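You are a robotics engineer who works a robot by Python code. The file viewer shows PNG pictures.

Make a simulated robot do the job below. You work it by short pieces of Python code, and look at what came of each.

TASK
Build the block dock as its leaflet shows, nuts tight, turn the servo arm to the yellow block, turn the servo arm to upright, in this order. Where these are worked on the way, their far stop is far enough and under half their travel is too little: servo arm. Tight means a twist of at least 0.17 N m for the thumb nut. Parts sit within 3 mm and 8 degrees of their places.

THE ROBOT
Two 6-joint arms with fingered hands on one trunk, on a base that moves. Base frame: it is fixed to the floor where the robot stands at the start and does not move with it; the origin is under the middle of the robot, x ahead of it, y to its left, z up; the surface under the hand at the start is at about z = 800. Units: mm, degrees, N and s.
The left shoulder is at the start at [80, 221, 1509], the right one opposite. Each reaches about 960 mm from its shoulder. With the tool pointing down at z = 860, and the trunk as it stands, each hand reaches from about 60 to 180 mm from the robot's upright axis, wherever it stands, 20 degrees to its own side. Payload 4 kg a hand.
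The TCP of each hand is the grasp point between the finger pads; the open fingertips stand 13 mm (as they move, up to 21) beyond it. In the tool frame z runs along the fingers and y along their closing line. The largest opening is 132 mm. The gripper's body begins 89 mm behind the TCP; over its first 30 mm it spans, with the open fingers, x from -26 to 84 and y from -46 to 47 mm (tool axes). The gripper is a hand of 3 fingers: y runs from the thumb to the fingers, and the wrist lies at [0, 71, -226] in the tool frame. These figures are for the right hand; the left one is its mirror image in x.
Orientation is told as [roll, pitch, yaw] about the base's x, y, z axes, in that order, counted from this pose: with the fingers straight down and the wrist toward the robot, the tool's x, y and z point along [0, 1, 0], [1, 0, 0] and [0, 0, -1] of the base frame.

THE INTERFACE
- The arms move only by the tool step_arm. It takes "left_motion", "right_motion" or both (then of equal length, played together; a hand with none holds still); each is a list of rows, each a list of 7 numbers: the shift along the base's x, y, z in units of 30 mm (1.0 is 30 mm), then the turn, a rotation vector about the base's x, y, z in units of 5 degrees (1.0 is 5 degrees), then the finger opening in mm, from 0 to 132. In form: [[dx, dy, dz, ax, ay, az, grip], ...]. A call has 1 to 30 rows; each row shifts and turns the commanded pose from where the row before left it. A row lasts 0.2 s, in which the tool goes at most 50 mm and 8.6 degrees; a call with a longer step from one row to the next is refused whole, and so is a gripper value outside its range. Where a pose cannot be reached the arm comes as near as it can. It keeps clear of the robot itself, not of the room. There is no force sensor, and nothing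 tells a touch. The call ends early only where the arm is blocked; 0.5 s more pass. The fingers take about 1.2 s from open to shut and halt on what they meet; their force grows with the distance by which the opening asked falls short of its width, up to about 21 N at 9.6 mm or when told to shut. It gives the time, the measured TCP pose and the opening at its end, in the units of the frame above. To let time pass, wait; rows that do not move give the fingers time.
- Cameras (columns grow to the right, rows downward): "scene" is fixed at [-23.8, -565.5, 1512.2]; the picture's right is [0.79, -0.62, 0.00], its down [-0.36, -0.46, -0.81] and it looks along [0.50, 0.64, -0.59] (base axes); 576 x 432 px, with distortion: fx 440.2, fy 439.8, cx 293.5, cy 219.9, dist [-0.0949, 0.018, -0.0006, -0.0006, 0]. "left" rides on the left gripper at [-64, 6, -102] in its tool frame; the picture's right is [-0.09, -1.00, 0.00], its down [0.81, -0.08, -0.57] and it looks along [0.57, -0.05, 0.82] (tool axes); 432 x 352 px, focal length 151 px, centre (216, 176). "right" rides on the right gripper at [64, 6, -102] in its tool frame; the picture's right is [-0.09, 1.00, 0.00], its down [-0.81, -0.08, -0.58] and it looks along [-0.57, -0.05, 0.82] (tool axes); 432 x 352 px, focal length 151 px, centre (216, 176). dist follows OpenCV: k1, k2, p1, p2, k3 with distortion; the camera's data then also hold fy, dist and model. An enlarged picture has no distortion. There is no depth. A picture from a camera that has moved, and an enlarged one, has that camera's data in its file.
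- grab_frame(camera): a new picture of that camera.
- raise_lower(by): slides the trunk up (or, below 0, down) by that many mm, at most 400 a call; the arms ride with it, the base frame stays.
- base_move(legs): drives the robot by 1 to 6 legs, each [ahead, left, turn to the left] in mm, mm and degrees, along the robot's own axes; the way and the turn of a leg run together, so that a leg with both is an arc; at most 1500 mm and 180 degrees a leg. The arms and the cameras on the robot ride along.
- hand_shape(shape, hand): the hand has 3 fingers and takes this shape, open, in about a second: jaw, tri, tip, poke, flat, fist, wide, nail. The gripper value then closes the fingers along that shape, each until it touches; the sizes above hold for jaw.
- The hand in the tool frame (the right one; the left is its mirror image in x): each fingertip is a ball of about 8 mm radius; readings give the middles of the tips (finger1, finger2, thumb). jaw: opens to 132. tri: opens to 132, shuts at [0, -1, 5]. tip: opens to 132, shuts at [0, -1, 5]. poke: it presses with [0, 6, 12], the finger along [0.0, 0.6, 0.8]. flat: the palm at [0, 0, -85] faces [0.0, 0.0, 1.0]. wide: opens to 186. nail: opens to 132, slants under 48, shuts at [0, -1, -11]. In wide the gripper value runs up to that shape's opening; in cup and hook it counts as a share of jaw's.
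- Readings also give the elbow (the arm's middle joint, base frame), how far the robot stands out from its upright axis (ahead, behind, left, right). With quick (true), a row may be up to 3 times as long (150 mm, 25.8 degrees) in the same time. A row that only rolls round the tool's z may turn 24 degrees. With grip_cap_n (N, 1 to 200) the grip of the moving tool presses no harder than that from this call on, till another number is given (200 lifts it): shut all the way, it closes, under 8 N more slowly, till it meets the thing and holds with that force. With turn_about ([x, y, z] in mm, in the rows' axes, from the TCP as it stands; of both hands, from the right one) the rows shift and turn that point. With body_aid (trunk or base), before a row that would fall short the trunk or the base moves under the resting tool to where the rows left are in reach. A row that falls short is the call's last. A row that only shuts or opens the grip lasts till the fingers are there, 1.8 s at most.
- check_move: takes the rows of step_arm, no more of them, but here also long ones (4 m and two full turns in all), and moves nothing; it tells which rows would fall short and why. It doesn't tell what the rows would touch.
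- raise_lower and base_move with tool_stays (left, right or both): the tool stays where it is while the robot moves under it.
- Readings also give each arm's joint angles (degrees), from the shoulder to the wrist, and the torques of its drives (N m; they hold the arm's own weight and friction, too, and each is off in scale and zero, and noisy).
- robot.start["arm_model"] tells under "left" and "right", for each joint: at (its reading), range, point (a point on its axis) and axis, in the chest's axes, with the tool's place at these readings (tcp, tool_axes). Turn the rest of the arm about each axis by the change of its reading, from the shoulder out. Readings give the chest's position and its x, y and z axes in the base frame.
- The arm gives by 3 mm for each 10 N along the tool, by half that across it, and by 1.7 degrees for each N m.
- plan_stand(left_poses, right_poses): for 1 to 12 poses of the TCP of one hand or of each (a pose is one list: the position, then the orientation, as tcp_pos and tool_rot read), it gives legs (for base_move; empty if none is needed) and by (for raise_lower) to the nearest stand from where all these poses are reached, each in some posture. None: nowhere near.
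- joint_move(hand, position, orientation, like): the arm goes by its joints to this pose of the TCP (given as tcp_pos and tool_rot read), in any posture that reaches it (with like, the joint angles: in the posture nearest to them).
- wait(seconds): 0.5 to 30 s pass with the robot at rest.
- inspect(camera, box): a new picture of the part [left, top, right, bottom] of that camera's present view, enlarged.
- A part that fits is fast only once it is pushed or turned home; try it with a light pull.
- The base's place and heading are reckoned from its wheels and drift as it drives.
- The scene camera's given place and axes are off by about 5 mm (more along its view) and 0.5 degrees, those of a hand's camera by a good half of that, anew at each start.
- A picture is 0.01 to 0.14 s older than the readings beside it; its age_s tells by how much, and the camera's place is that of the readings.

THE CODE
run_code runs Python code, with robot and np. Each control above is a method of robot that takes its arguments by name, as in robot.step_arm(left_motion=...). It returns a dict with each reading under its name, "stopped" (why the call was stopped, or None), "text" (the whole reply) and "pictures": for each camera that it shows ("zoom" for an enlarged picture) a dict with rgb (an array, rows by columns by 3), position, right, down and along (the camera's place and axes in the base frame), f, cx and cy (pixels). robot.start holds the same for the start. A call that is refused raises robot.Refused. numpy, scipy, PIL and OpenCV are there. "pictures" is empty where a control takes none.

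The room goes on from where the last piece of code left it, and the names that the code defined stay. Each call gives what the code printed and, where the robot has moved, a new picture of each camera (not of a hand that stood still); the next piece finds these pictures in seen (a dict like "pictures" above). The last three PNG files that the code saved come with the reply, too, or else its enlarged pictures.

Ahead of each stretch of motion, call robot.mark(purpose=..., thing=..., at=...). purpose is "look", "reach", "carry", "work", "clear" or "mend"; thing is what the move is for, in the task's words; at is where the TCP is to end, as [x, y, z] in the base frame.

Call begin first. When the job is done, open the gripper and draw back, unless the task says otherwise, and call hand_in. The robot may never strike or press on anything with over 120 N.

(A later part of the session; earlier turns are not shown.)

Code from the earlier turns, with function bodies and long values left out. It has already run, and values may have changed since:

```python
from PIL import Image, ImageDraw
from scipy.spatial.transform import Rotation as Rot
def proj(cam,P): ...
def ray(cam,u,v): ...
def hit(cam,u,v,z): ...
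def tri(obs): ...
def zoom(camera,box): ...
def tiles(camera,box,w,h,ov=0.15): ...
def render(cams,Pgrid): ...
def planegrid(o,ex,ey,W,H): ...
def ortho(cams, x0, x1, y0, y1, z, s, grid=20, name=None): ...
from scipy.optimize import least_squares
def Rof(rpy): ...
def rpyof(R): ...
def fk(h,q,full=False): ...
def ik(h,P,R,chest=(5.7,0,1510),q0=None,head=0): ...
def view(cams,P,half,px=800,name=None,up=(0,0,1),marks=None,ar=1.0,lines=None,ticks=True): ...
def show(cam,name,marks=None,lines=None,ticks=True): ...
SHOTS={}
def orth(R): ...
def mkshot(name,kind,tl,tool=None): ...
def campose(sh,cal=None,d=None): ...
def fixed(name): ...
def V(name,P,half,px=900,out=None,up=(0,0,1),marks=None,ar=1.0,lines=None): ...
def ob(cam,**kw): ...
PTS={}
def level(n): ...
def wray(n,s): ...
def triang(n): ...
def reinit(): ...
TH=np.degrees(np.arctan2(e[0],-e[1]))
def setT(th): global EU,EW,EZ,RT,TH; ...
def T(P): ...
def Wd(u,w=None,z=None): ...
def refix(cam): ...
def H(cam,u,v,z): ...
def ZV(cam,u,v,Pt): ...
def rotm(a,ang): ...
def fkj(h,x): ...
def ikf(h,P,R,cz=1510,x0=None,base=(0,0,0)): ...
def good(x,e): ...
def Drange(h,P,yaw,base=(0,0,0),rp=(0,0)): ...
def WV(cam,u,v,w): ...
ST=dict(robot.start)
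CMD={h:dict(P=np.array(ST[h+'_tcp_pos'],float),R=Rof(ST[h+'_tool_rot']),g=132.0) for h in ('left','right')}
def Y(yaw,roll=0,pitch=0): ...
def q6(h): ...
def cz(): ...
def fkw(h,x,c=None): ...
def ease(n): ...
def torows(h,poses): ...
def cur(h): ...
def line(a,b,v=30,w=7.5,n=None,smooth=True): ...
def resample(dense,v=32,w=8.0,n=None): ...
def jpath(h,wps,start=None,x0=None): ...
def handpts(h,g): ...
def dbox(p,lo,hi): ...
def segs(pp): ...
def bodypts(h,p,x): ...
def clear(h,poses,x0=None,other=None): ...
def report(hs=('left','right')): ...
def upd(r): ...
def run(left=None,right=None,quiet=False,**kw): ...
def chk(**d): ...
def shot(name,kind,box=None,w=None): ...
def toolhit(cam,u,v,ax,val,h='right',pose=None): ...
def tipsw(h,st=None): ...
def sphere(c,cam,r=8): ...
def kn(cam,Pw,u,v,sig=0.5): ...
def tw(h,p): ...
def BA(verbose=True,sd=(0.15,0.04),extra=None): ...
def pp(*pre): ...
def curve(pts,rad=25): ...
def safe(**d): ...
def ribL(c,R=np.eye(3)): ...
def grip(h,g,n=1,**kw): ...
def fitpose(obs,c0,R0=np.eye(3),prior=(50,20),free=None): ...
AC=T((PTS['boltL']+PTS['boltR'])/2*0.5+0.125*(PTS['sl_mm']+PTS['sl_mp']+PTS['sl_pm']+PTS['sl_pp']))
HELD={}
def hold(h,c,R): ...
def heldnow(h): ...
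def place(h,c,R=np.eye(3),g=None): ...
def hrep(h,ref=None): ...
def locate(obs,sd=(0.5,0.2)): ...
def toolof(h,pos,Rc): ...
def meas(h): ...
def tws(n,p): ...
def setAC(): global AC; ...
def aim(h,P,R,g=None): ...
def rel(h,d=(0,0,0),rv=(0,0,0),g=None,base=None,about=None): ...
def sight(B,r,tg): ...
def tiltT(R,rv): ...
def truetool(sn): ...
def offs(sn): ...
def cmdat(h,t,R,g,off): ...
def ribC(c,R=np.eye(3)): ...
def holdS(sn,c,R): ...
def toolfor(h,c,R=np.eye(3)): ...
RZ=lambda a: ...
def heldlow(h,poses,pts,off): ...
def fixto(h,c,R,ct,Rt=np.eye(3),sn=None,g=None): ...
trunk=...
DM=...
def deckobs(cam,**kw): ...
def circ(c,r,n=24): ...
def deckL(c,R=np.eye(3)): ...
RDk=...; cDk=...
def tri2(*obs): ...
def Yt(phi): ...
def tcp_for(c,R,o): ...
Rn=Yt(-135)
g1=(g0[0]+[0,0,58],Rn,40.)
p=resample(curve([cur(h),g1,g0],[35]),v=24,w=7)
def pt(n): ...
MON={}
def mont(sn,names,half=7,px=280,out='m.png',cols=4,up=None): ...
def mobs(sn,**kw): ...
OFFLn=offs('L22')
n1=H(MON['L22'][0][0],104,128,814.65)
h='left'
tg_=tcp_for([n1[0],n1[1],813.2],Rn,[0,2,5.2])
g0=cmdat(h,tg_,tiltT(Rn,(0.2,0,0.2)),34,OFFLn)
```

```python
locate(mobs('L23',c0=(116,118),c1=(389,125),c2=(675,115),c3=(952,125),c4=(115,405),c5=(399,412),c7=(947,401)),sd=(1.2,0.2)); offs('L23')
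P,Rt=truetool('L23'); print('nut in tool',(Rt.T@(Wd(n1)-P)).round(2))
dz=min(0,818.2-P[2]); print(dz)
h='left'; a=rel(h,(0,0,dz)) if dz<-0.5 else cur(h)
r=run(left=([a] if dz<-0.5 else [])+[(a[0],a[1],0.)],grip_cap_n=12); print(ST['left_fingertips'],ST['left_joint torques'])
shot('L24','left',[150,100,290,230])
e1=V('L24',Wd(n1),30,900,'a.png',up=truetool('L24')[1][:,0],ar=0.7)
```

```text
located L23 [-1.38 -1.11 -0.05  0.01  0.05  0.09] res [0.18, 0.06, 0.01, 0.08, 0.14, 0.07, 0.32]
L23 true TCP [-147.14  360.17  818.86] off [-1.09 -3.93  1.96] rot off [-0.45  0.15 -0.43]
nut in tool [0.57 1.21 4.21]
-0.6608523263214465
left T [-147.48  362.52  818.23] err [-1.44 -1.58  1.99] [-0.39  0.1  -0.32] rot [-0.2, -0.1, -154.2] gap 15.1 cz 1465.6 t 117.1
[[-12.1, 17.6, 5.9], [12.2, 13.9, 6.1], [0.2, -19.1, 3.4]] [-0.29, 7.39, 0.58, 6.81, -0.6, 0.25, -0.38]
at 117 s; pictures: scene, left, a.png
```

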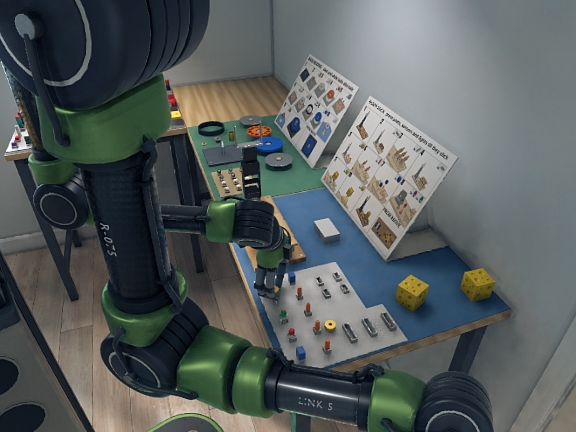

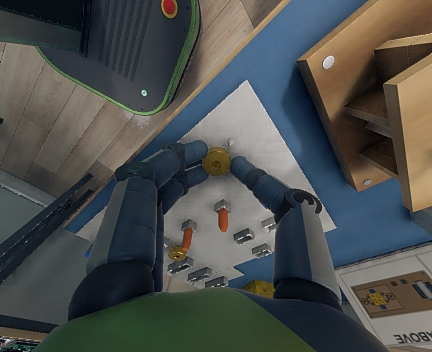

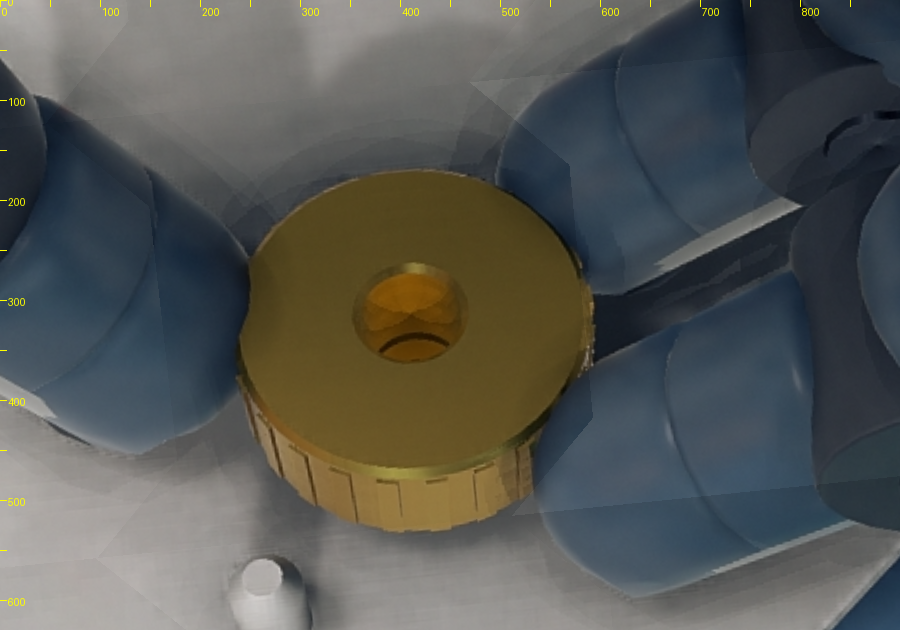

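```python
h='left'
robot.mark(purpose='carry',thing='thumb nut',at=Wd(AC+[-54,0,72]).round(1).tolist())
r=run(left=line(cur(h),rel(h,(0,0,16)),n=3)); print(ST['left_fingertips'])
shot('L25','left',[150,100,290,230]); shot('S30','scene',[245,260,309,308],w=64)
P,Rt=truetool('L25')
e1=V('L25',P+Rt@[0,0,5],22,900,'a.png',up=Rt[:,0],ar=0.9)
e2=V('S30',P+Rt@[0,0,8],30,800,'b.png')
```

```text
left T [-148.83  362.73  832.43] err [-2.79 -1.37  0.2 ] [-0.32  0.18 -0.46] rot [-0.2, -0.1, -154.2] gap 16.1 cz 1465.6 t 118.2
[[-11.7, 16.1, 6.6], [12.0, 13.5, 4.3], [0.3, -16.1, 3.8]]
at 118 s; pictures: scene, left, a.png, b.png
```

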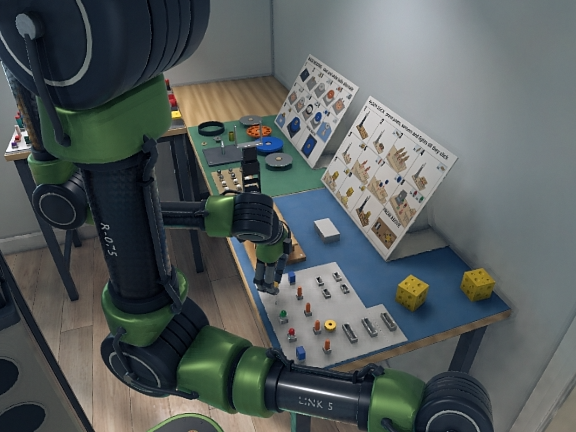

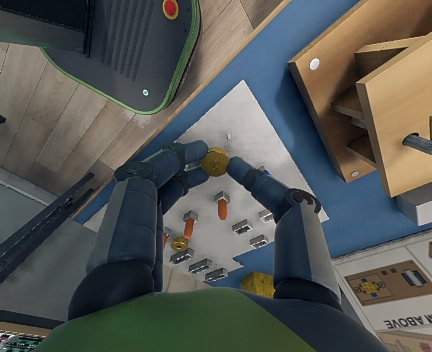

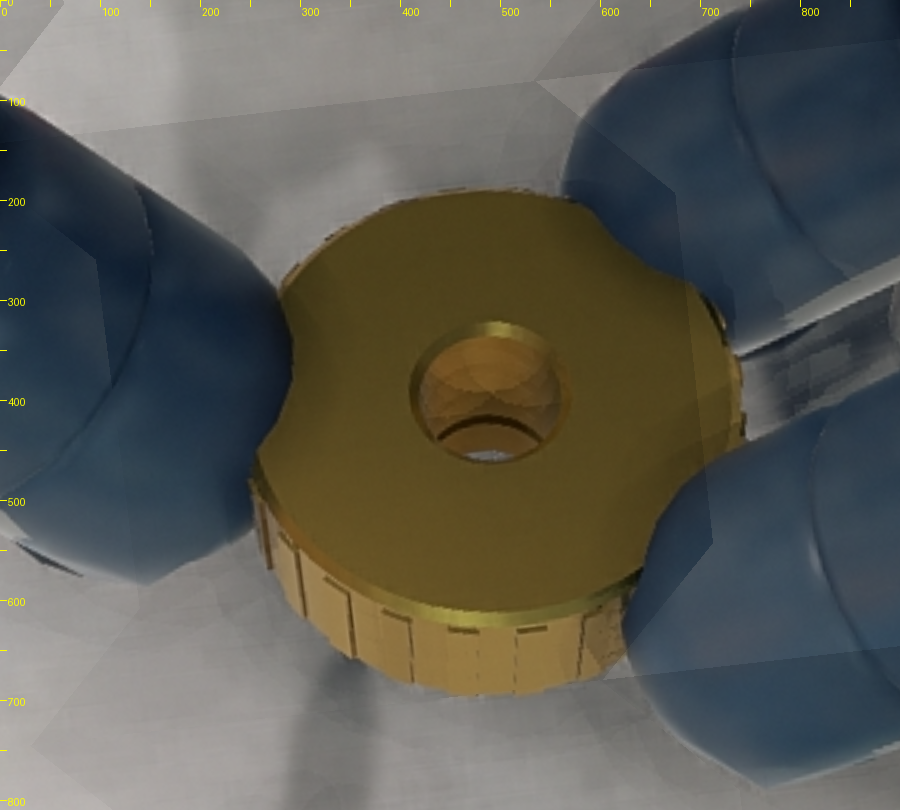

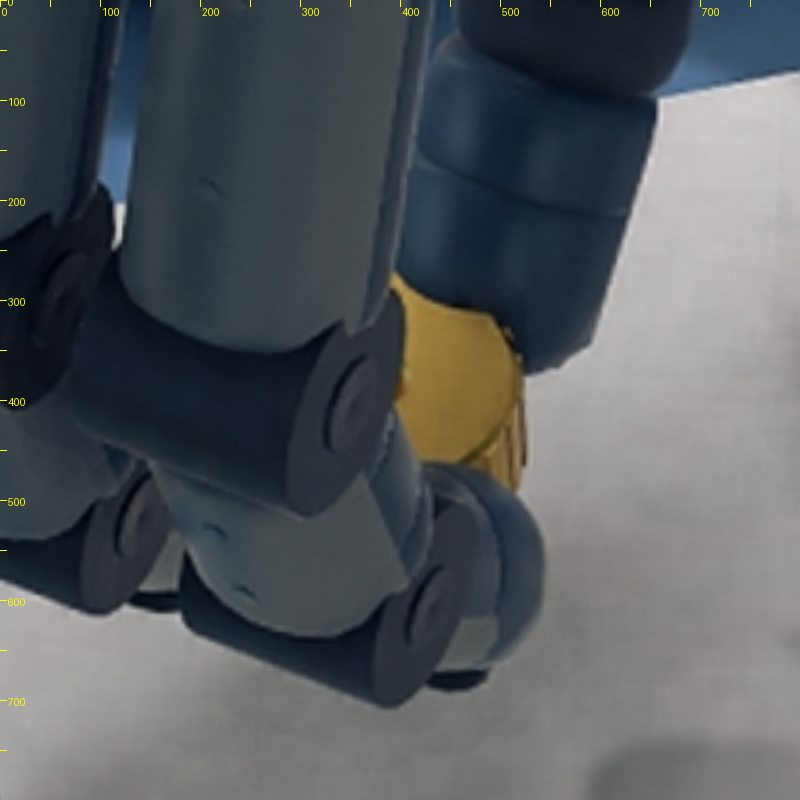

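```python
def fitcirc(obs,c0,n0=(0,0,1),pt_=(5,5,5),pr=10,verbose=True):
    """obs: (cam,u,v,r,z): a point on the circle of radius r at height z along the part's axis; r=0 is the centre. Table axes."""
    rs=[(T(refix(c)['position']),T(ray(refix(c),u,v)),r,z,0.25 if SHOTS[c['shot']]['kind']=='scene' else 0.08) for c,u,v,r,z in obs]
    n0=np.array(n0,float)
    def f(x):
        n=Rot.from_rotvec(np.radians([x[3],x[4],0])).as_matrix()@n0; out=[]
        for p,d,r,z,s in rs:
            cc=c0+x[:3]+n*z; q=p+d*((cc-p)@n)/(d@n)-cc
            out+=[(np.linalg.norm(q)-r)/s] if r>0 else list(q/s)
        return np.r_[out,x[:3]/np.array(pt_),x[3:]/pr]
    s=least_squares(f,np.zeros(5),loss='soft_l1',f_scale=2); x=s.x; sd=np.sqrt(np.diag(np.linalg.pinv(s.jac.T@s.jac)))
    R=Rot.from_rotvec(np.radians([x[3],x[4],0])).as_matrix()
    if verbose: print('centre',(c0+x[:3]).round(2),'tilt',x[3:].round(1),'sd',sd.round(2),'rms',np.sqrt(np.mean(s.fun[:-5]**2)).round(2))
    return c0+x[:3],R
def intool(sn,c,R):
    P,Rt=truetool(sn); n=Rt.T@Wd(R[:,2]); print('in tool',(Rt.T@(Wd(c)-P)).round(2),'axis',np.degrees(n[:2]).round(1))
# reference: the nut lying on the tray (L23), to learn the radii
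g=V('L23',Wd(n1),20,900,'a.png',up=truetool('L23')[1][:,0],ar=0.9,lines=[Wd(circ(n1+[0,0,z],r,48)) for r,z in [(11.4,0),(3.85,0),(12,-9)]])
o=[(e1,u,v,11.4,0) for u,v in [(450,609),(520,609),(600,587),(350,578),(280,512),(480,191),(380,212),(300,275),(733,390)]]+[(e1,490,392,0,0)]+[(e1,u,v,12,-9) for u,v in [(480,694),(400,680),(560,684),(320,635)]]
c,R=fitcirc(o,T(P+Rt@[0,0,4])); intool('L25',c,R)
g=V('L25',Wd(c),20,900,'b.png',up=Rt[:,0],ar=0.9,lines=[Wd(circ([0,0,z],r,48)@R.T+c) for r,z in [(11.4,0),(3.85,0),(12,-9)]])
```

```text
centre [-148.19  360.56  830.38] tilt [ 2.8 -0.9] sd [0.13 0.18 0.4  0.78 0.7 ] rms 1.39
in tool [-1.06  2.    2.06] axis [-2.8  1.4]
at 118 s; pictures: a.png, b.png
```

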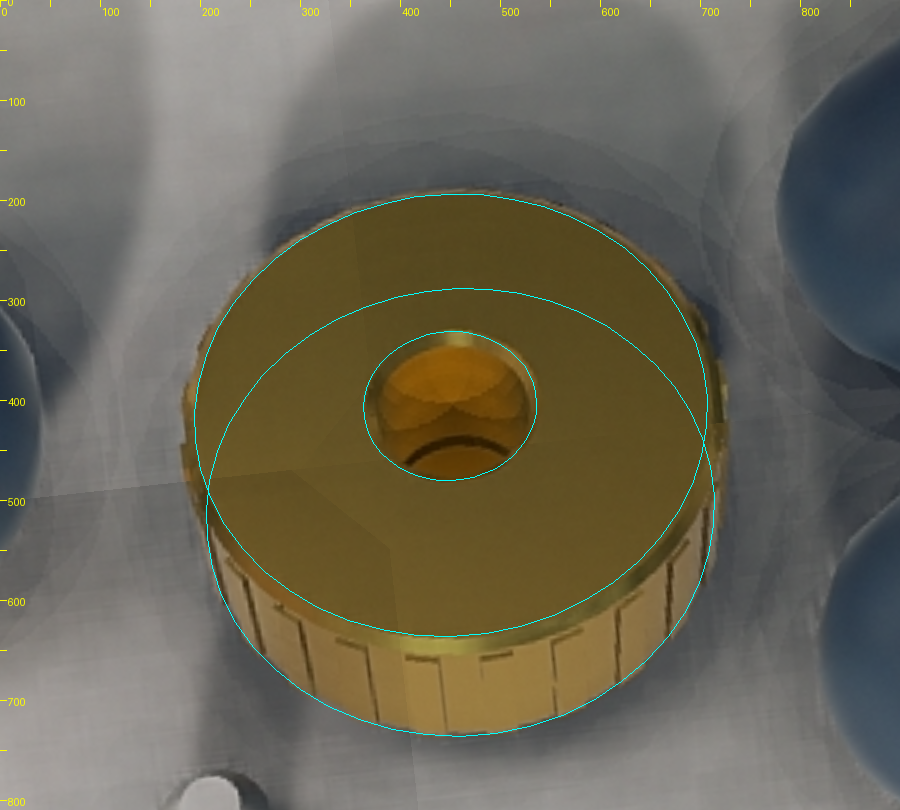

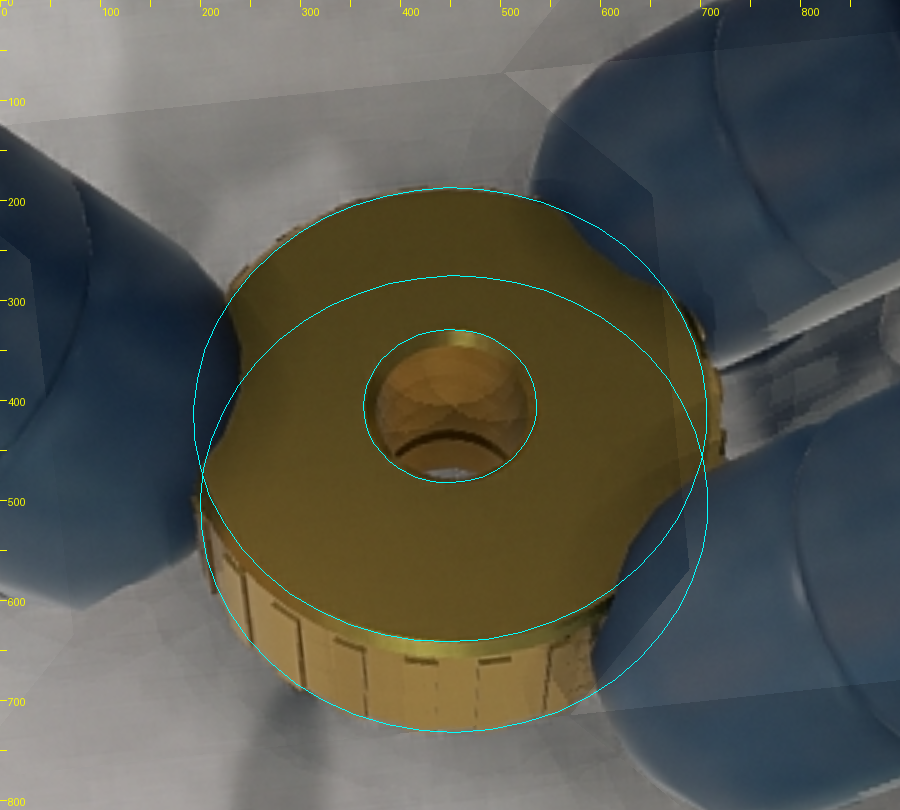

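```python
holdS('L25',c,R)
bL=T(PTS['boltL']); bR=T(PTS['boltR'])
def phirange(b,z,czz,h='left'):
    ok=[]; x=None
    for phi in range(-170,200,5):
        xx,e=ikf(h,Wd([b[0],b[1],z]),Yt(phi),czz,x)
        if e<0.5: x=xx
        if good(xx,e): ok.append(phi)
    rs=[]; 
    for p_ in ok:
        if rs and p_-rs[-1][1]==5: rs[-1][1]=p_
        else: rs.append([p_,p_])
    return rs
for czz in (1465,1520,1560,1586):
    print(czz,'L',phirange(bL,888,czz),phirange(bL,870,czz),'R',phirange(bR,888,czz),phirange(bR,870,czz))
```

```text
in hand [-1.06  2.    2.06]
1465 L [] [] R [[-165, -75], [80, 170]] [[-165, -70], [75, 170]]
1520 L [] [[-170, -170]] R [[-170, -60], [65, 175]] [[-170, -55], [55, 175]]
1560 L [[-170, -170]] [[-170, -170]] R [[-170, -45], [45, 175]] [[-170, -30], [35, 175]]
1586 L [[-170, -170]] [[-170, -170]] R [[-170, -20], [25, 175]] [[-170, 175]]
at 118 s; pictures: none, as the robot has not moved
```

```python
def phirange(b,z,czz,h='left'):
    ok=[]
    x0=ikf(h,Wd([b[0],b[1],z]),Yt(-100),czz)[0]
    for seq in (range(-100,-200,-5),range(-95,200,5)):
        x=x0
        for phi in seq:
            xx,e=ikf(h,Wd([b[0],b[1],z]),Yt(phi),czz,x)
            if e<0.5: x=xx
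            hp,hr=handpts(h,34); t=(hp@Yt(phi).T+Wd([b[0],b[1],z]))@RT
            if good(xx,e) and (dbox(t,[-505,365,800],[-467,442,1075])-hr).min()>12: ok.append(phi)
    rs=[]
    for p_ in sorted(ok):
        if rs and p_-rs[-1][1]==5: rs[-1][1]=p_
        else: rs.append([p_,p_])
    return rs
for czz in (1465,1520,1560,1586):
    print(czz,'L',phirange(bL,888,czz),phirange(bL,870,czz),'R',phirange(bR,888,czz),phirange(bR,870,czz))
```

```text
1465 L [[-150, -60], [135, 185]] [[-150, -55], [140, 185]] R [[-165, -75], [80, 170]] [[-165, -70], [75, 170]]
1520 L [[-155, -40], [135, 185]] [[-155, -35], [140, 190]] R [[-170, -60], [65, 175]] [[-170, -55], [55, 175]]
1560 L [[-155, -25], [135, 190]] [[-155, -5], [40, 40], [140, 190]] R [[-170, -45], [45, 175]] [[-170, -30], [35, 175]]
1586 L [[-155, 50], [135, 190]] [[-155, 40], [140, 190]] R [[-170, -20], [25, 175]] [[-170, 175]]
at 118 s; pictures: none, as the robot has not moved
```

```python
h='left'
r=trunk(118)
def nutpose(c,phi):
    """tool pose that holds the nut upright at c with heading phi"""
    n=HELD['left'][1][:,2]; R1=Yt(phi); a=R1@n; ax=np.cross(a,[0,0,1.]); Rt=Rot.from_rotvec(ax/np.linalg.norm(ax)*np.arcsin(np.linalg.norm(ax))).as_matrix()@R1
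    return T(Wd(c)-Rt@HELD['left'][0]),Rt
t,Rq=nutpose(bL+[0,0,13+6],-10); print(t,rpyof(Rq))
OFFLb=np.array([-0.8,-1.5,1.5])
g0=cmdat(h,t,Rq,0,OFFLb); g1=(g0[0]+[0,0,14],Rq,0.)
c=cur(h); mid=(Wd([-250,385,915]),Yt(-70),0.)
p=resample(curve([c,mid,g1,g0],[40,8]),v=24,w=7)
xs=clear(h,p); print(np.round(xs[::3]))
print(safe(left=p))
```

```text
left T [-149.07  362.41  950.  ] err [-3.03 -1.69 -0.24] [-0.44  0.08 -0.43] rot [-0.2, -0.1, -154.2] gap 16.4 cz 1580.8 t 120.2
right T [ 472.09  449.17 1021.01] err [ 1.21 -2.94  3.19] [-0.13 -1.04 -0.88] rot [-18.4, 3.3, 61.9] gap 17.8 cz 1580.8 t 120.2
[-360.04187355  403.58216161  891.53488377] [ -2.84995367  -1.35350708 -28.93684042]
left 21 rows {'servo': 50, 'leaf': 229, 'low': 876, 'arm': 209} end q [  -4.   20.   55.  -14. -111.  -27.] BAD [(17, [-8.0, 16.0, 64.0, -20.0, -113.0, -35.0], np.float64(0.0)), (18, [-6.0, 18.0, 61.0, -17.0, -114.0, -31.0], np.float64(0.0))]
[[ -43.   -6.   97.  -38.  -79. -105.]
 [ -39.   -3.   93.  -40.  -87.  -93.]
 [ -33.    0.   87.  -39.  -95.  -81.]
 [ -27.    4.   81.  -37. -101.  -68.]
 [ -20.    8.   75.  -32. -107.  -56.]
 [ -13.   13.   69.  -25. -112.  -44.]
 [  -6.   18.   61.  -17. -114.  -31.]]
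True
at 120 s; pictures: scene, right, left
```

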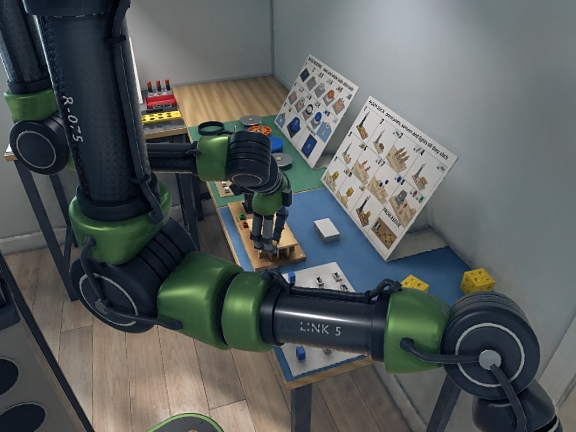

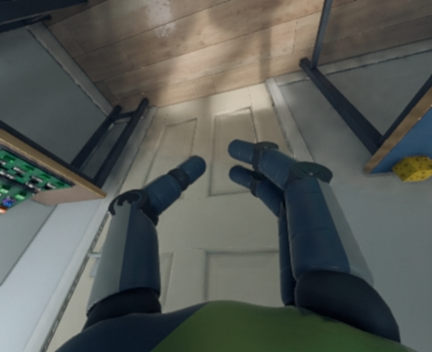

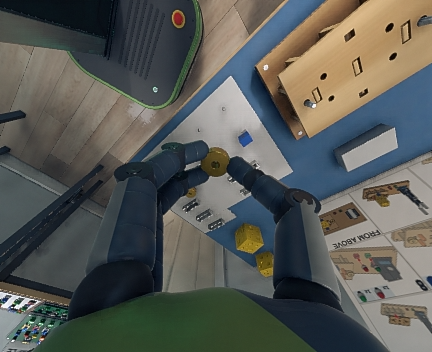

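```python
t,Rq=nutpose(bL+[0,0,13+6],-25)
g0=cmdat(h,t,Rq,0,OFFLb); g1=(g0[0]+[0,0,12],Rq,0.)
c=cur(h); mid=(Wd([-250,385,915]),Yt(-80),0.)
p=resample(curve([c,mid,g1,g0],[40,8]),v=24,w=7)
xs=clear(h,p)
if safe(left=p): r=run(left=p); print(ST['left_fingertips'],ST['left_joint torques'])
shot('L26','left',[40,20,400,280]); shot('S31','scene',[235,195,299,243],w=64)
P,Rt=truetool('L26'); c,R=heldnow(h)
e1=V('L26',Wd(c),20,900,'a.png',up=Rt[:,0],ar=0.9,lines=[Wd(circ([0,0,z],r,48)@R.T+c) for r,z in [(11.4,0),(3.85,0),(12,-9)]])
e2=V('S31',Wd(bL+[0,0,8]),30,800,'b.png')
def dk(k): return (RDk@np.array(DM[k])+cDk).tolist()
mont('L26',['boltR',dk('h2'),dk('h4'),dk('h3'),dk('pm'),dk('pp'),dk('mm'),dk('mp')])
```

```text
left 19 rows {'servo': 49, 'leaf': 227, 'low': 876, 'arm': 209} end q [  -6.   19.   57.  -22. -108.  -40.]  []
left T [-362.4   404.07  891.66] err [-2.74 -1.46  1.62] [-0.13 -0.1  -0.2 ] rot [-3.0, -1.2, -44.1] gap 15.2 cz 1581.3 t 124.4
[[-11.9, 14.5, 5.0], [11.8, 12.9, 5.2], [-0.4, -15.5, 3.9]] [-0.23, 16.96, 0.49, 6.56, -0.26, -0.43, -0.44]
at 124 s; pictures: scene, left, a.png, b.png, m.png
```

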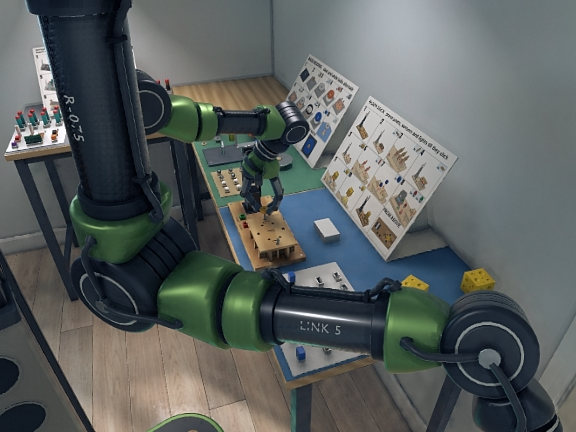

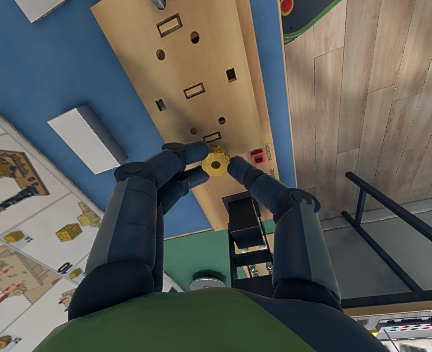

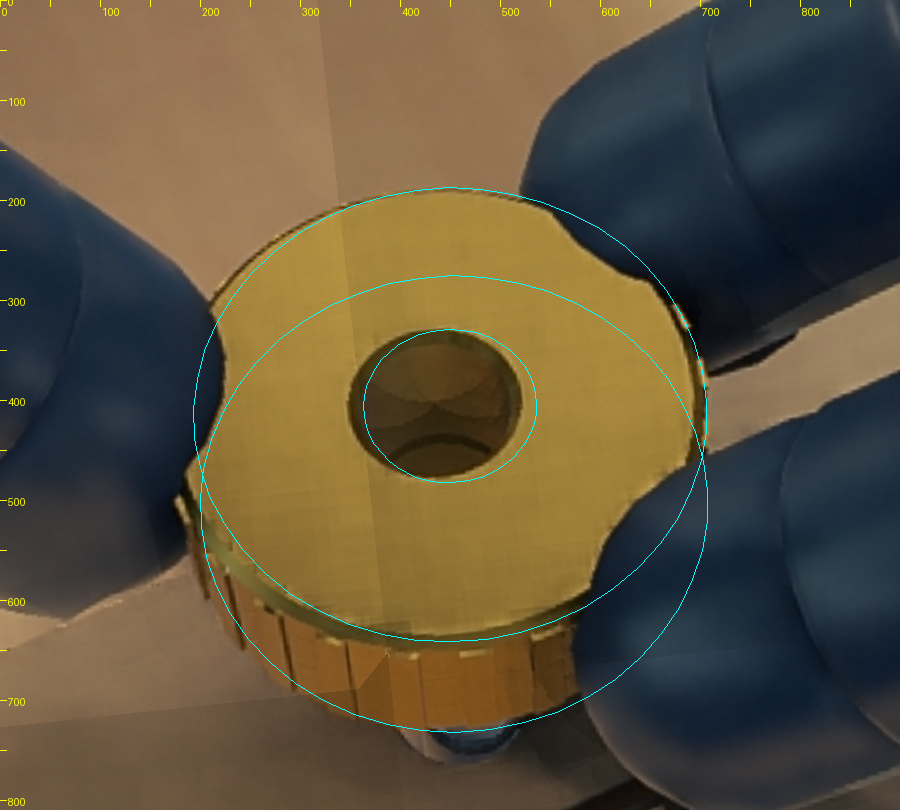

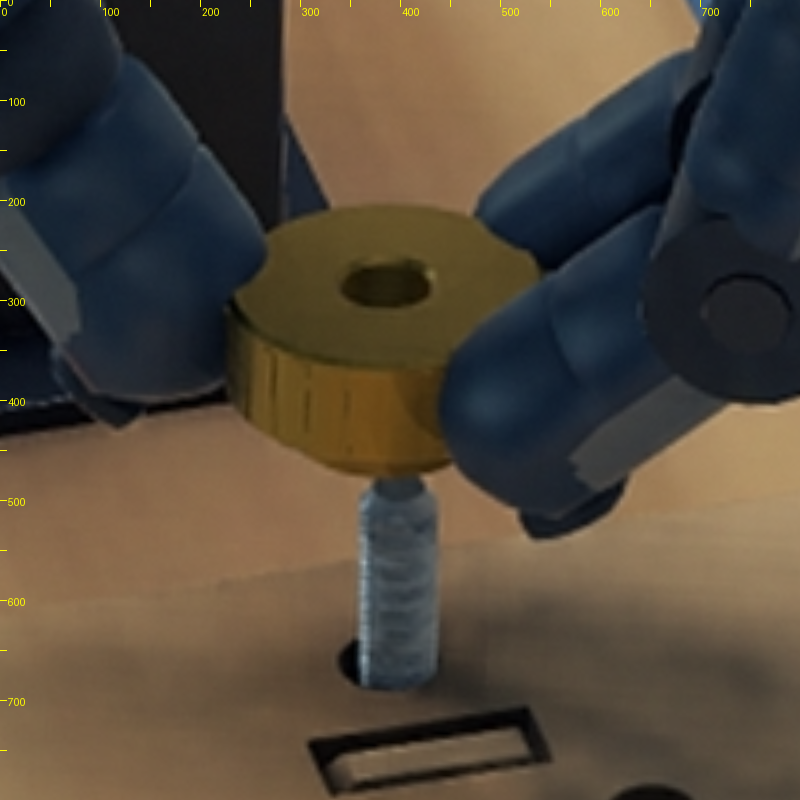

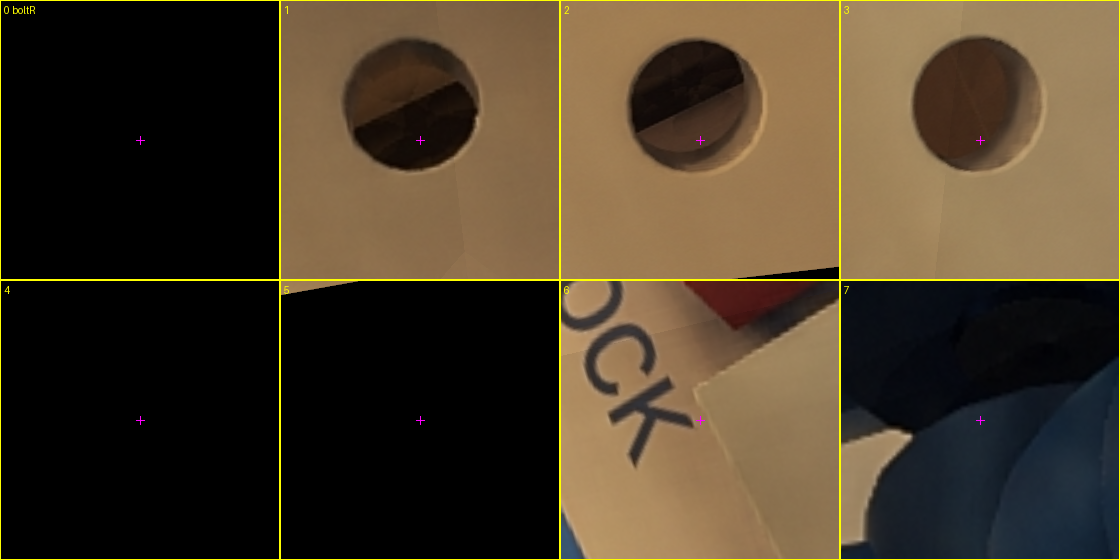

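```python
locate(mobs('L26',c1=(411,104),c2=(697,105),c3=(980,104),c6=(693,387)),sd=(1.2,0.15))
def nutobs(cam,centre,top=(),bot=()): return [(cam,*centre,0,0)]+[(cam,u,v,11.4,0) for u,v in top]+[(cam,u,v,12,-9) for u,v in bot]
o=nutobs(e1,(435,404),[(440,636),(330,618),(250,570),(560,607),(690,390),(440,191),(330,212),(250,268),(520,203)],[(450,728),(360,716)])+nutobs(e2,(388,284),[(385,204),(385,364),(300,352),(237,290),(460,213)],[(260,430),(300,450)])
c,R=fitcirc(o,bL+[0,0,19]); print(c-bL, 'boss',(c+R@[0,0,-13]-bL).round(2)); intool('L26',c,R); holdS('L26',c,R); offs('L26')
```

```text
located L26 [-0.16 -1.61 -0.66  0.03 -0.01  0.08] res [0.16, 0.03, 0.09, 0.07]
centre [-359.45  404.6   888.68] tilt [ 0.1 -1.8] sd [0.07 0.05 0.12 0.64 0.4 ] rms 1.18
[-0.90357397 -0.79094943 18.09675636] boss [-0.51 -0.76  5.1 ]
in tool [-0.56  1.34  2.72] axis [-1.5  0.4]
in hand [-0.56  1.34  2.72]
L26 true TCP [-360.68  403.63  891.33] off [-1.02 -1.9   1.3 ] rot off [-0.17 -0.12 -0.27]
at 124 s; pictures: none, as the robot has not moved
```

```python
h='left'
Rax=Rot.from_rotvec(np.cross(R[:,2],[0,0,1])).as_matrix()@R
a=fixto(h,c,R,bL+[0,0,16],Rax); b=fixto(h,c,R,bL+[0,0,9],Rax)
r=run(left=line(cur(h),a,n=2)+line(a,b,n=4)); print(ST['left_fingertips'],ST['left_joint torques'])
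def nutL(c,R=np.eye(3)): return [Wd(circ([0,0,z],r,48)@R.T+c) for r,z in [(11.4,0),(3.85,0),(12,-9)]]
shot('L27','left',[150,100,290,230]); shot('S32','scene',[235,195,299,243],w=64)
P,Rt=truetool('L27'); c_,R_=heldnow(h)
e1=V('L27',Wd(c_),20,700,'a.png',up=Rt[:,0],ar=0.9,lines=nutL(c_,R_))
e2=V('S32',Wd(bL+[0,0,4]),25,800,'b.png',lines=nutL(bL+[0,0,9]))
```

```text
left T [-360.88  404.7   880.65] err [-2.21 -1.63 -0.32] [-0.19 -0.46 -0.27] rot [-1.8, -0.5, -44.2] gap 15.2 cz 1581.3 t 126.0
[[-11.9, 14.5, 5.0], [11.8, 12.9, 5.2], [-0.4, -15.5, 3.9]] [-0.14, 17.49, 0.63, 6.42, -0.41, -0.33, -0.38]
at 126 s; pictures: scene, left, a.png, b.png
```

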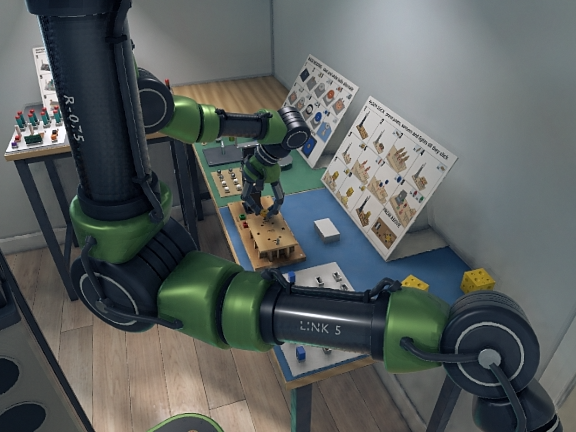

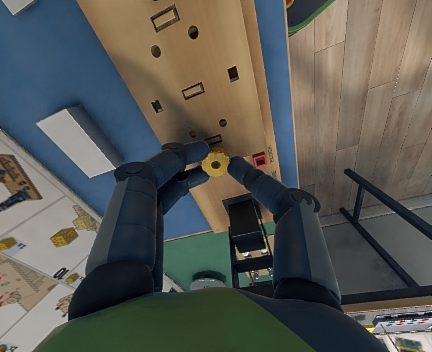

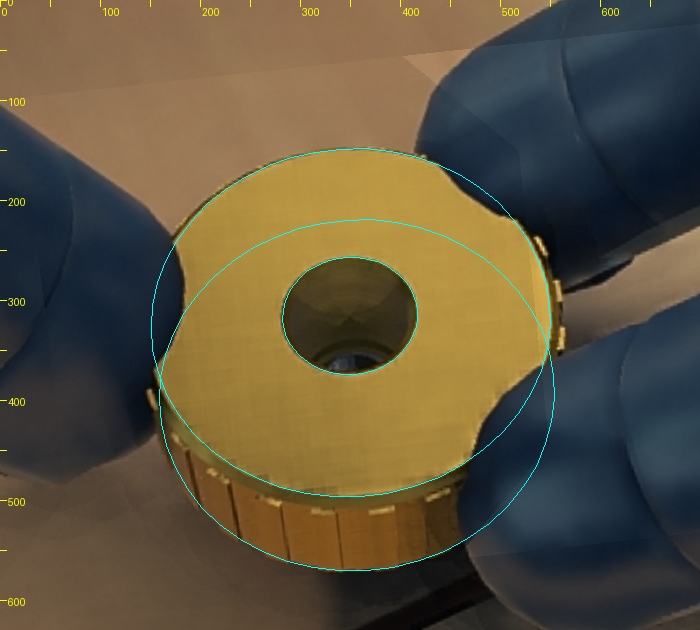

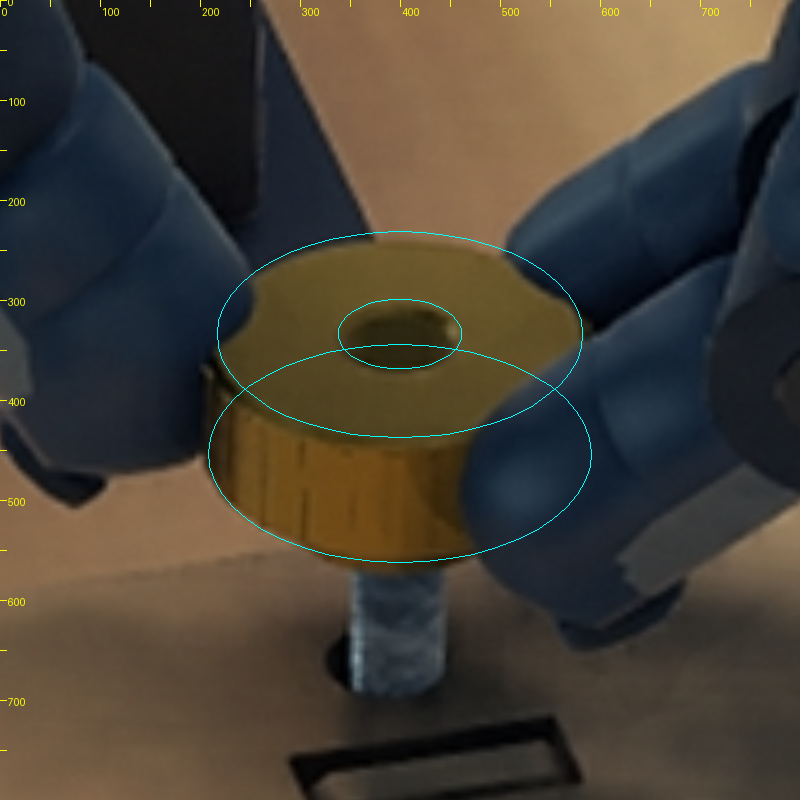

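```python
r=run(left=line(cur(h),rel(h,(0,0,-4)),n=3)); print(ST['left_fingertips'],ST['left_joint torques'])
shot('L28','left',[150,100,290,230]); shot('S33','scene',[235,195,299,243],w=64)
P,Rt=truetool('L28'); c_,R_=heldnow(h)
e1=V('L28',Wd(c_),20,700,'a.png',up=Rt[:,0],ar=0.9,lines=nutL(c_,R_))
e2=V('S33',Wd(bL+[0,0,4]),25,800,'b.png',lines=nutL(bL+[0,0,4.4]))
```

```text
left T [-361.38  403.4   878.47] err [-2.71 -2.93  1.49] [-0.16 -0.45 -0.25] rot [-1.8, -0.5, -44.2] gap 15.2 cz 1581.3 t 127.0
[[-11.9, 14.5, 5.0], [11.8, 12.9, 5.2], [-0.4, -15.5, 3.9]] [-0.82, 17.65, -0.37, 6.04, -0.36, -0.35, -0.3]
at 127 s; pictures: scene, left, a.png, b.png
```

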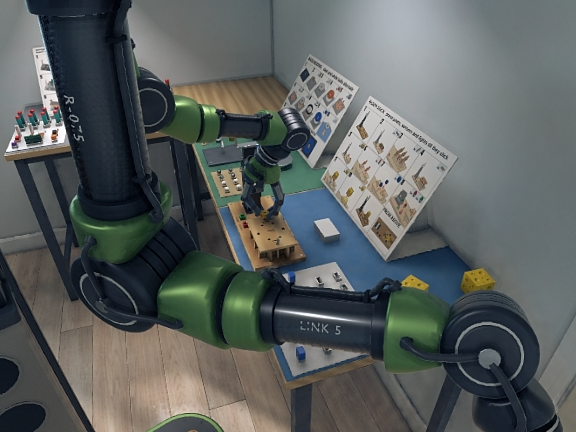

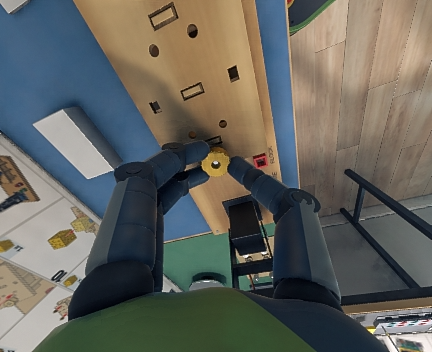

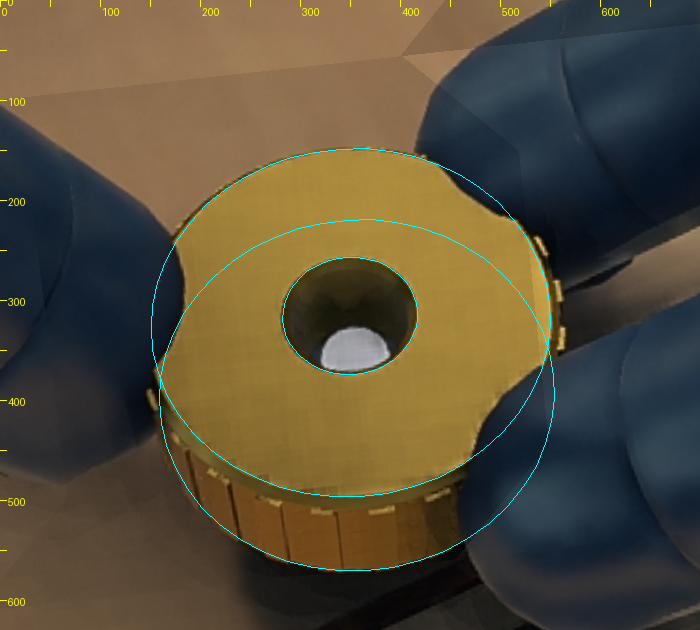

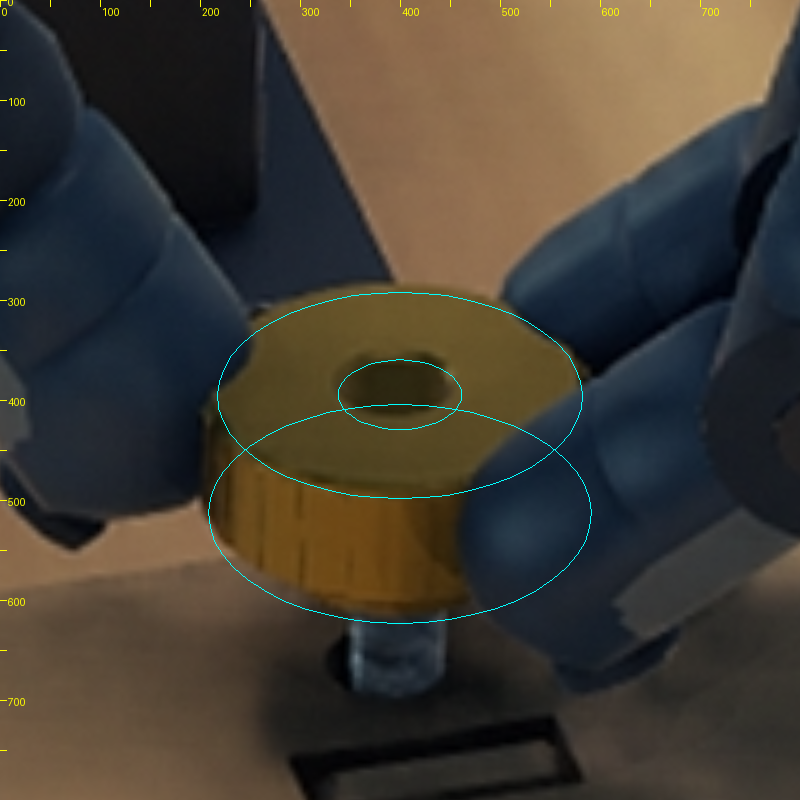

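```python
r=run(left=line(cur(h),rel(h,(0,0,-2.5)),n=2)); print(ST['left_fingertips'],ST['left_joint torques'])
shot('L29','left',[150,100,290,230]); shot('S34','scene',[235,195,299,243],w=64)
P,Rt=truetool('L29'); c_,R_=heldnow(h)
e1=V('L29',Wd(c_),20,700,'a.png',up=Rt[:,0],ar=0.9,lines=nutL(c_,R_))
e2=V('S34',Wd(bL+[0,0,4]),25,800,'b.png',lines=nutL(bL+[0,0,4.4]))
```

```text
left T [-361.19  405.51  876.98] err [-2.52 -0.81  2.51] [-0.1  -0.36 -0.1 ] rot [-1.7, -0.5, -44.2] gap 15.2 cz 1581.3 t 127.9
[[-11.9, 14.5, 5.0], [11.8, 12.9, 5.2], [-0.4, -15.5, 3.9]] [-0.87, 16.59, 0.63, 6.3, -0.37, -0.39, -0.43]
at 128 s; pictures: scene, a.png, b.png
```

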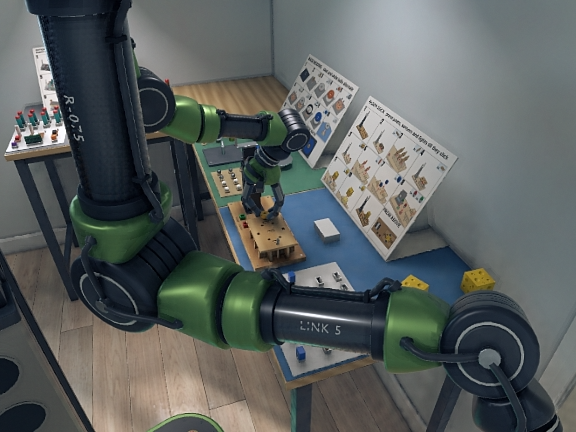

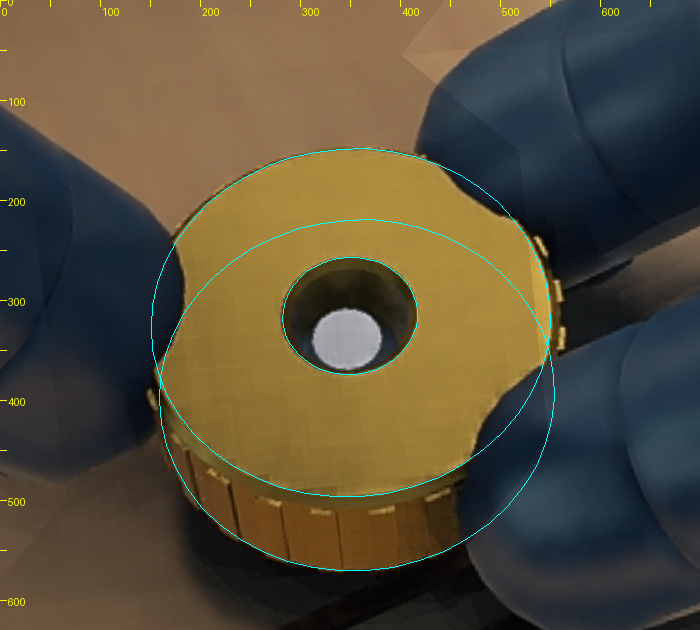

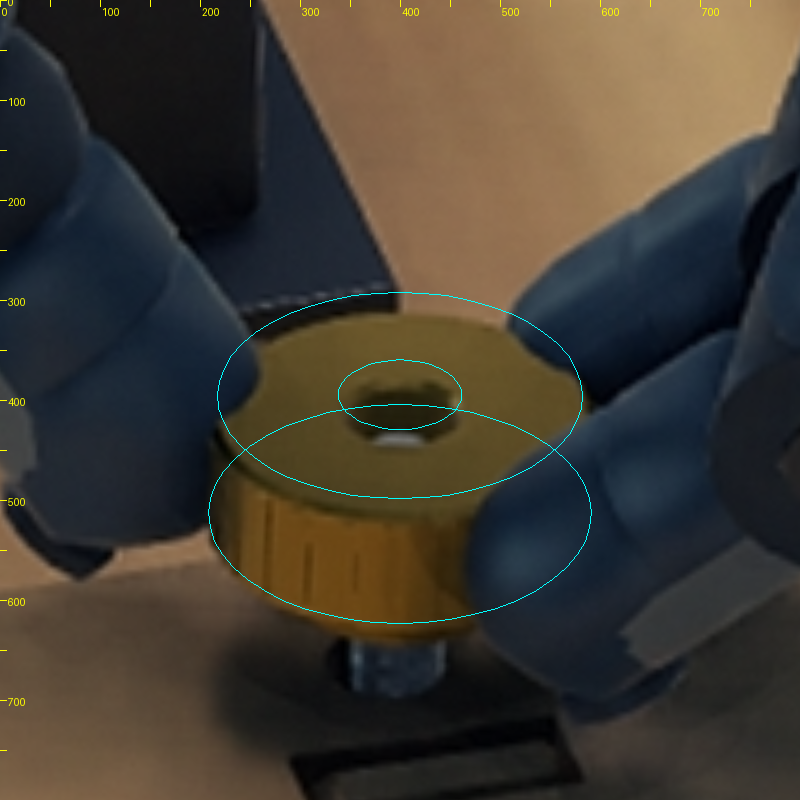

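```python
r=run(left=line(cur(h),rel(h,(0,0,-4)),n=3)); print(ST['left_fingertips'],ST['left_joint torques'])
shot('L30','left',[150,100,290,230]); shot('S35','scene',[235,195,299,243],w=64)
P,Rt=truetool('L30'); c_,R_=heldnow(h)
e1=V('L30',Wd(c_),20,700,'a.png',up=Rt[:,0],ar=0.9,lines=nutL(c_,R_))
e2=V('S35',Wd(bL+[0,0,0]),25,800,'b.png',lines=nutL(bL+[0,0,0]))
```

```text
left T [-360.98  404.25  874.11] err [-2.3  -2.08  3.63] [-0.18 -0.3  -0.15] rot [-1.7, -0.4, -44.2] gap 15.2 cz 1582.2 t 128.7
[[-11.9, 14.5, 5.0], [11.8, 12.9, 5.2], [-0.4, -15.5, 3.9]] [-1.11, 14.93, 0.6, 5.03, 0.12, -0.1, -0.44]
at 129 s; pictures: scene, left, a.png, b.png
```

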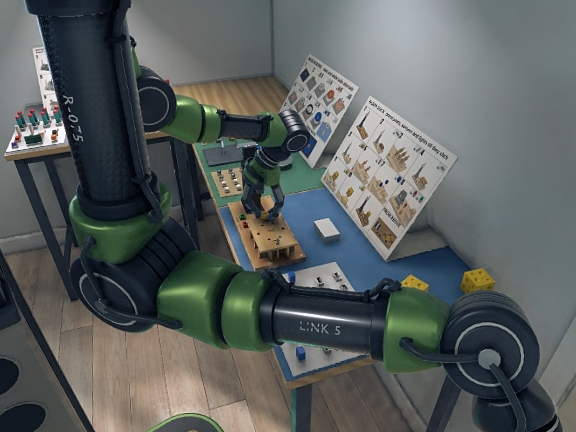

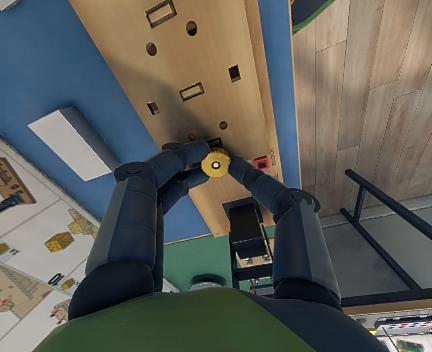

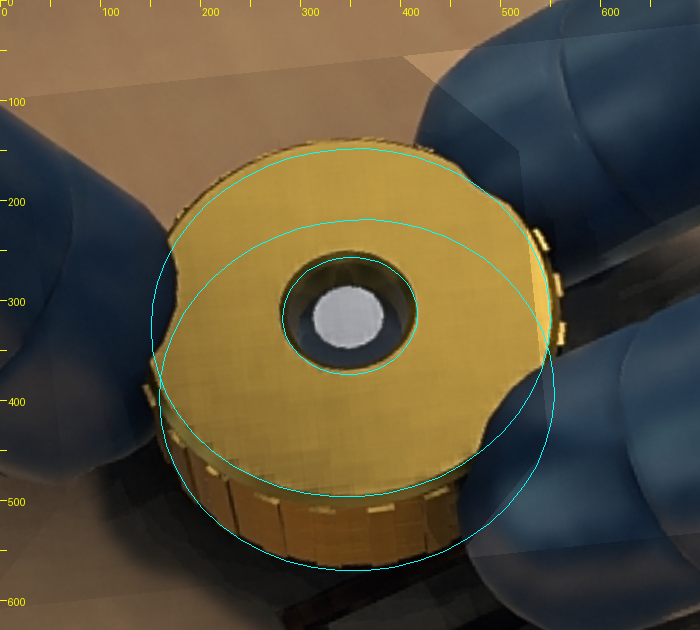

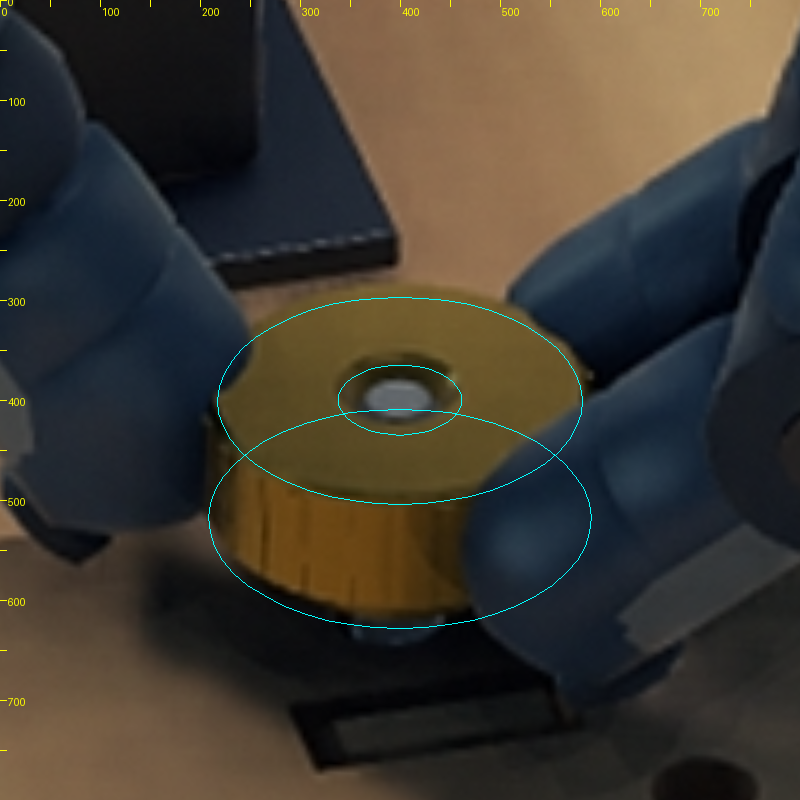

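```python
def turnrows(h,ang,dz=0,about=None,step=8.0,g=None,base=None):
    c=base or cur(h); about=T(c[1]@HELD[h][0]) if about is None else about
    n=int(np.ceil(abs(ang)/step))+1; w=np.ones(n); w[0]=w[-1]=0.5; ts=np.cumsum(w)/w.sum()
    return [rel(h,(0,0,dz*t),(0,0,ang*t),g=g,base=c,about=about) for t in ts]
h='left'
p=turnrows(h,-125,dz=-0.3); clear(h,p)
robot.mark(purpose='work',thing='thumb nut',at=Wd(bL+[0,0,1]).round(1).tolist())
if safe(left=p): r=run(left=p); print(ST['left_fingertips'],ST['left_joint torques'])
shot('L31','left',[150,100,290,230]); shot('S36','scene',[235,195,299,243],w=64)
P,Rt=truetool('L31'); c_,R_=heldnow(h)
e1=V('L31',Wd(c_),20,700,'a.png',up=Rt[:,0],ar=0.9,lines=nutL(c_,R_))
e2=V('S36',Wd(bL+[0,0,0]),25,800,'b.png',lines=nutL(bL+[0,0,0]))
```

```text
left 17 rows {'servo': 27, 'leaf': 214, 'low': 856, 'arm': 301} end q [  -5.   -1.   78.  -17.  -41. -155.]  []
left T [-359.5   408.37  872.17] err [-1.81 -0.43  2.  ] [-0.05 -0.03 -0.14] rot [-1.2, -0.6, -169.2] gap 16.4 cz 1581.6 t 132.6
[[-11.6, 15.2, 5.2], [11.8, 12.9, 5.2], [-0.6, -16.6, 3.1]] [0.41, 8.91, 0.28, 6.42, -0.48, 0.37, -0.54]
at 133 s; pictures: scene, left, a.png, b.png
```

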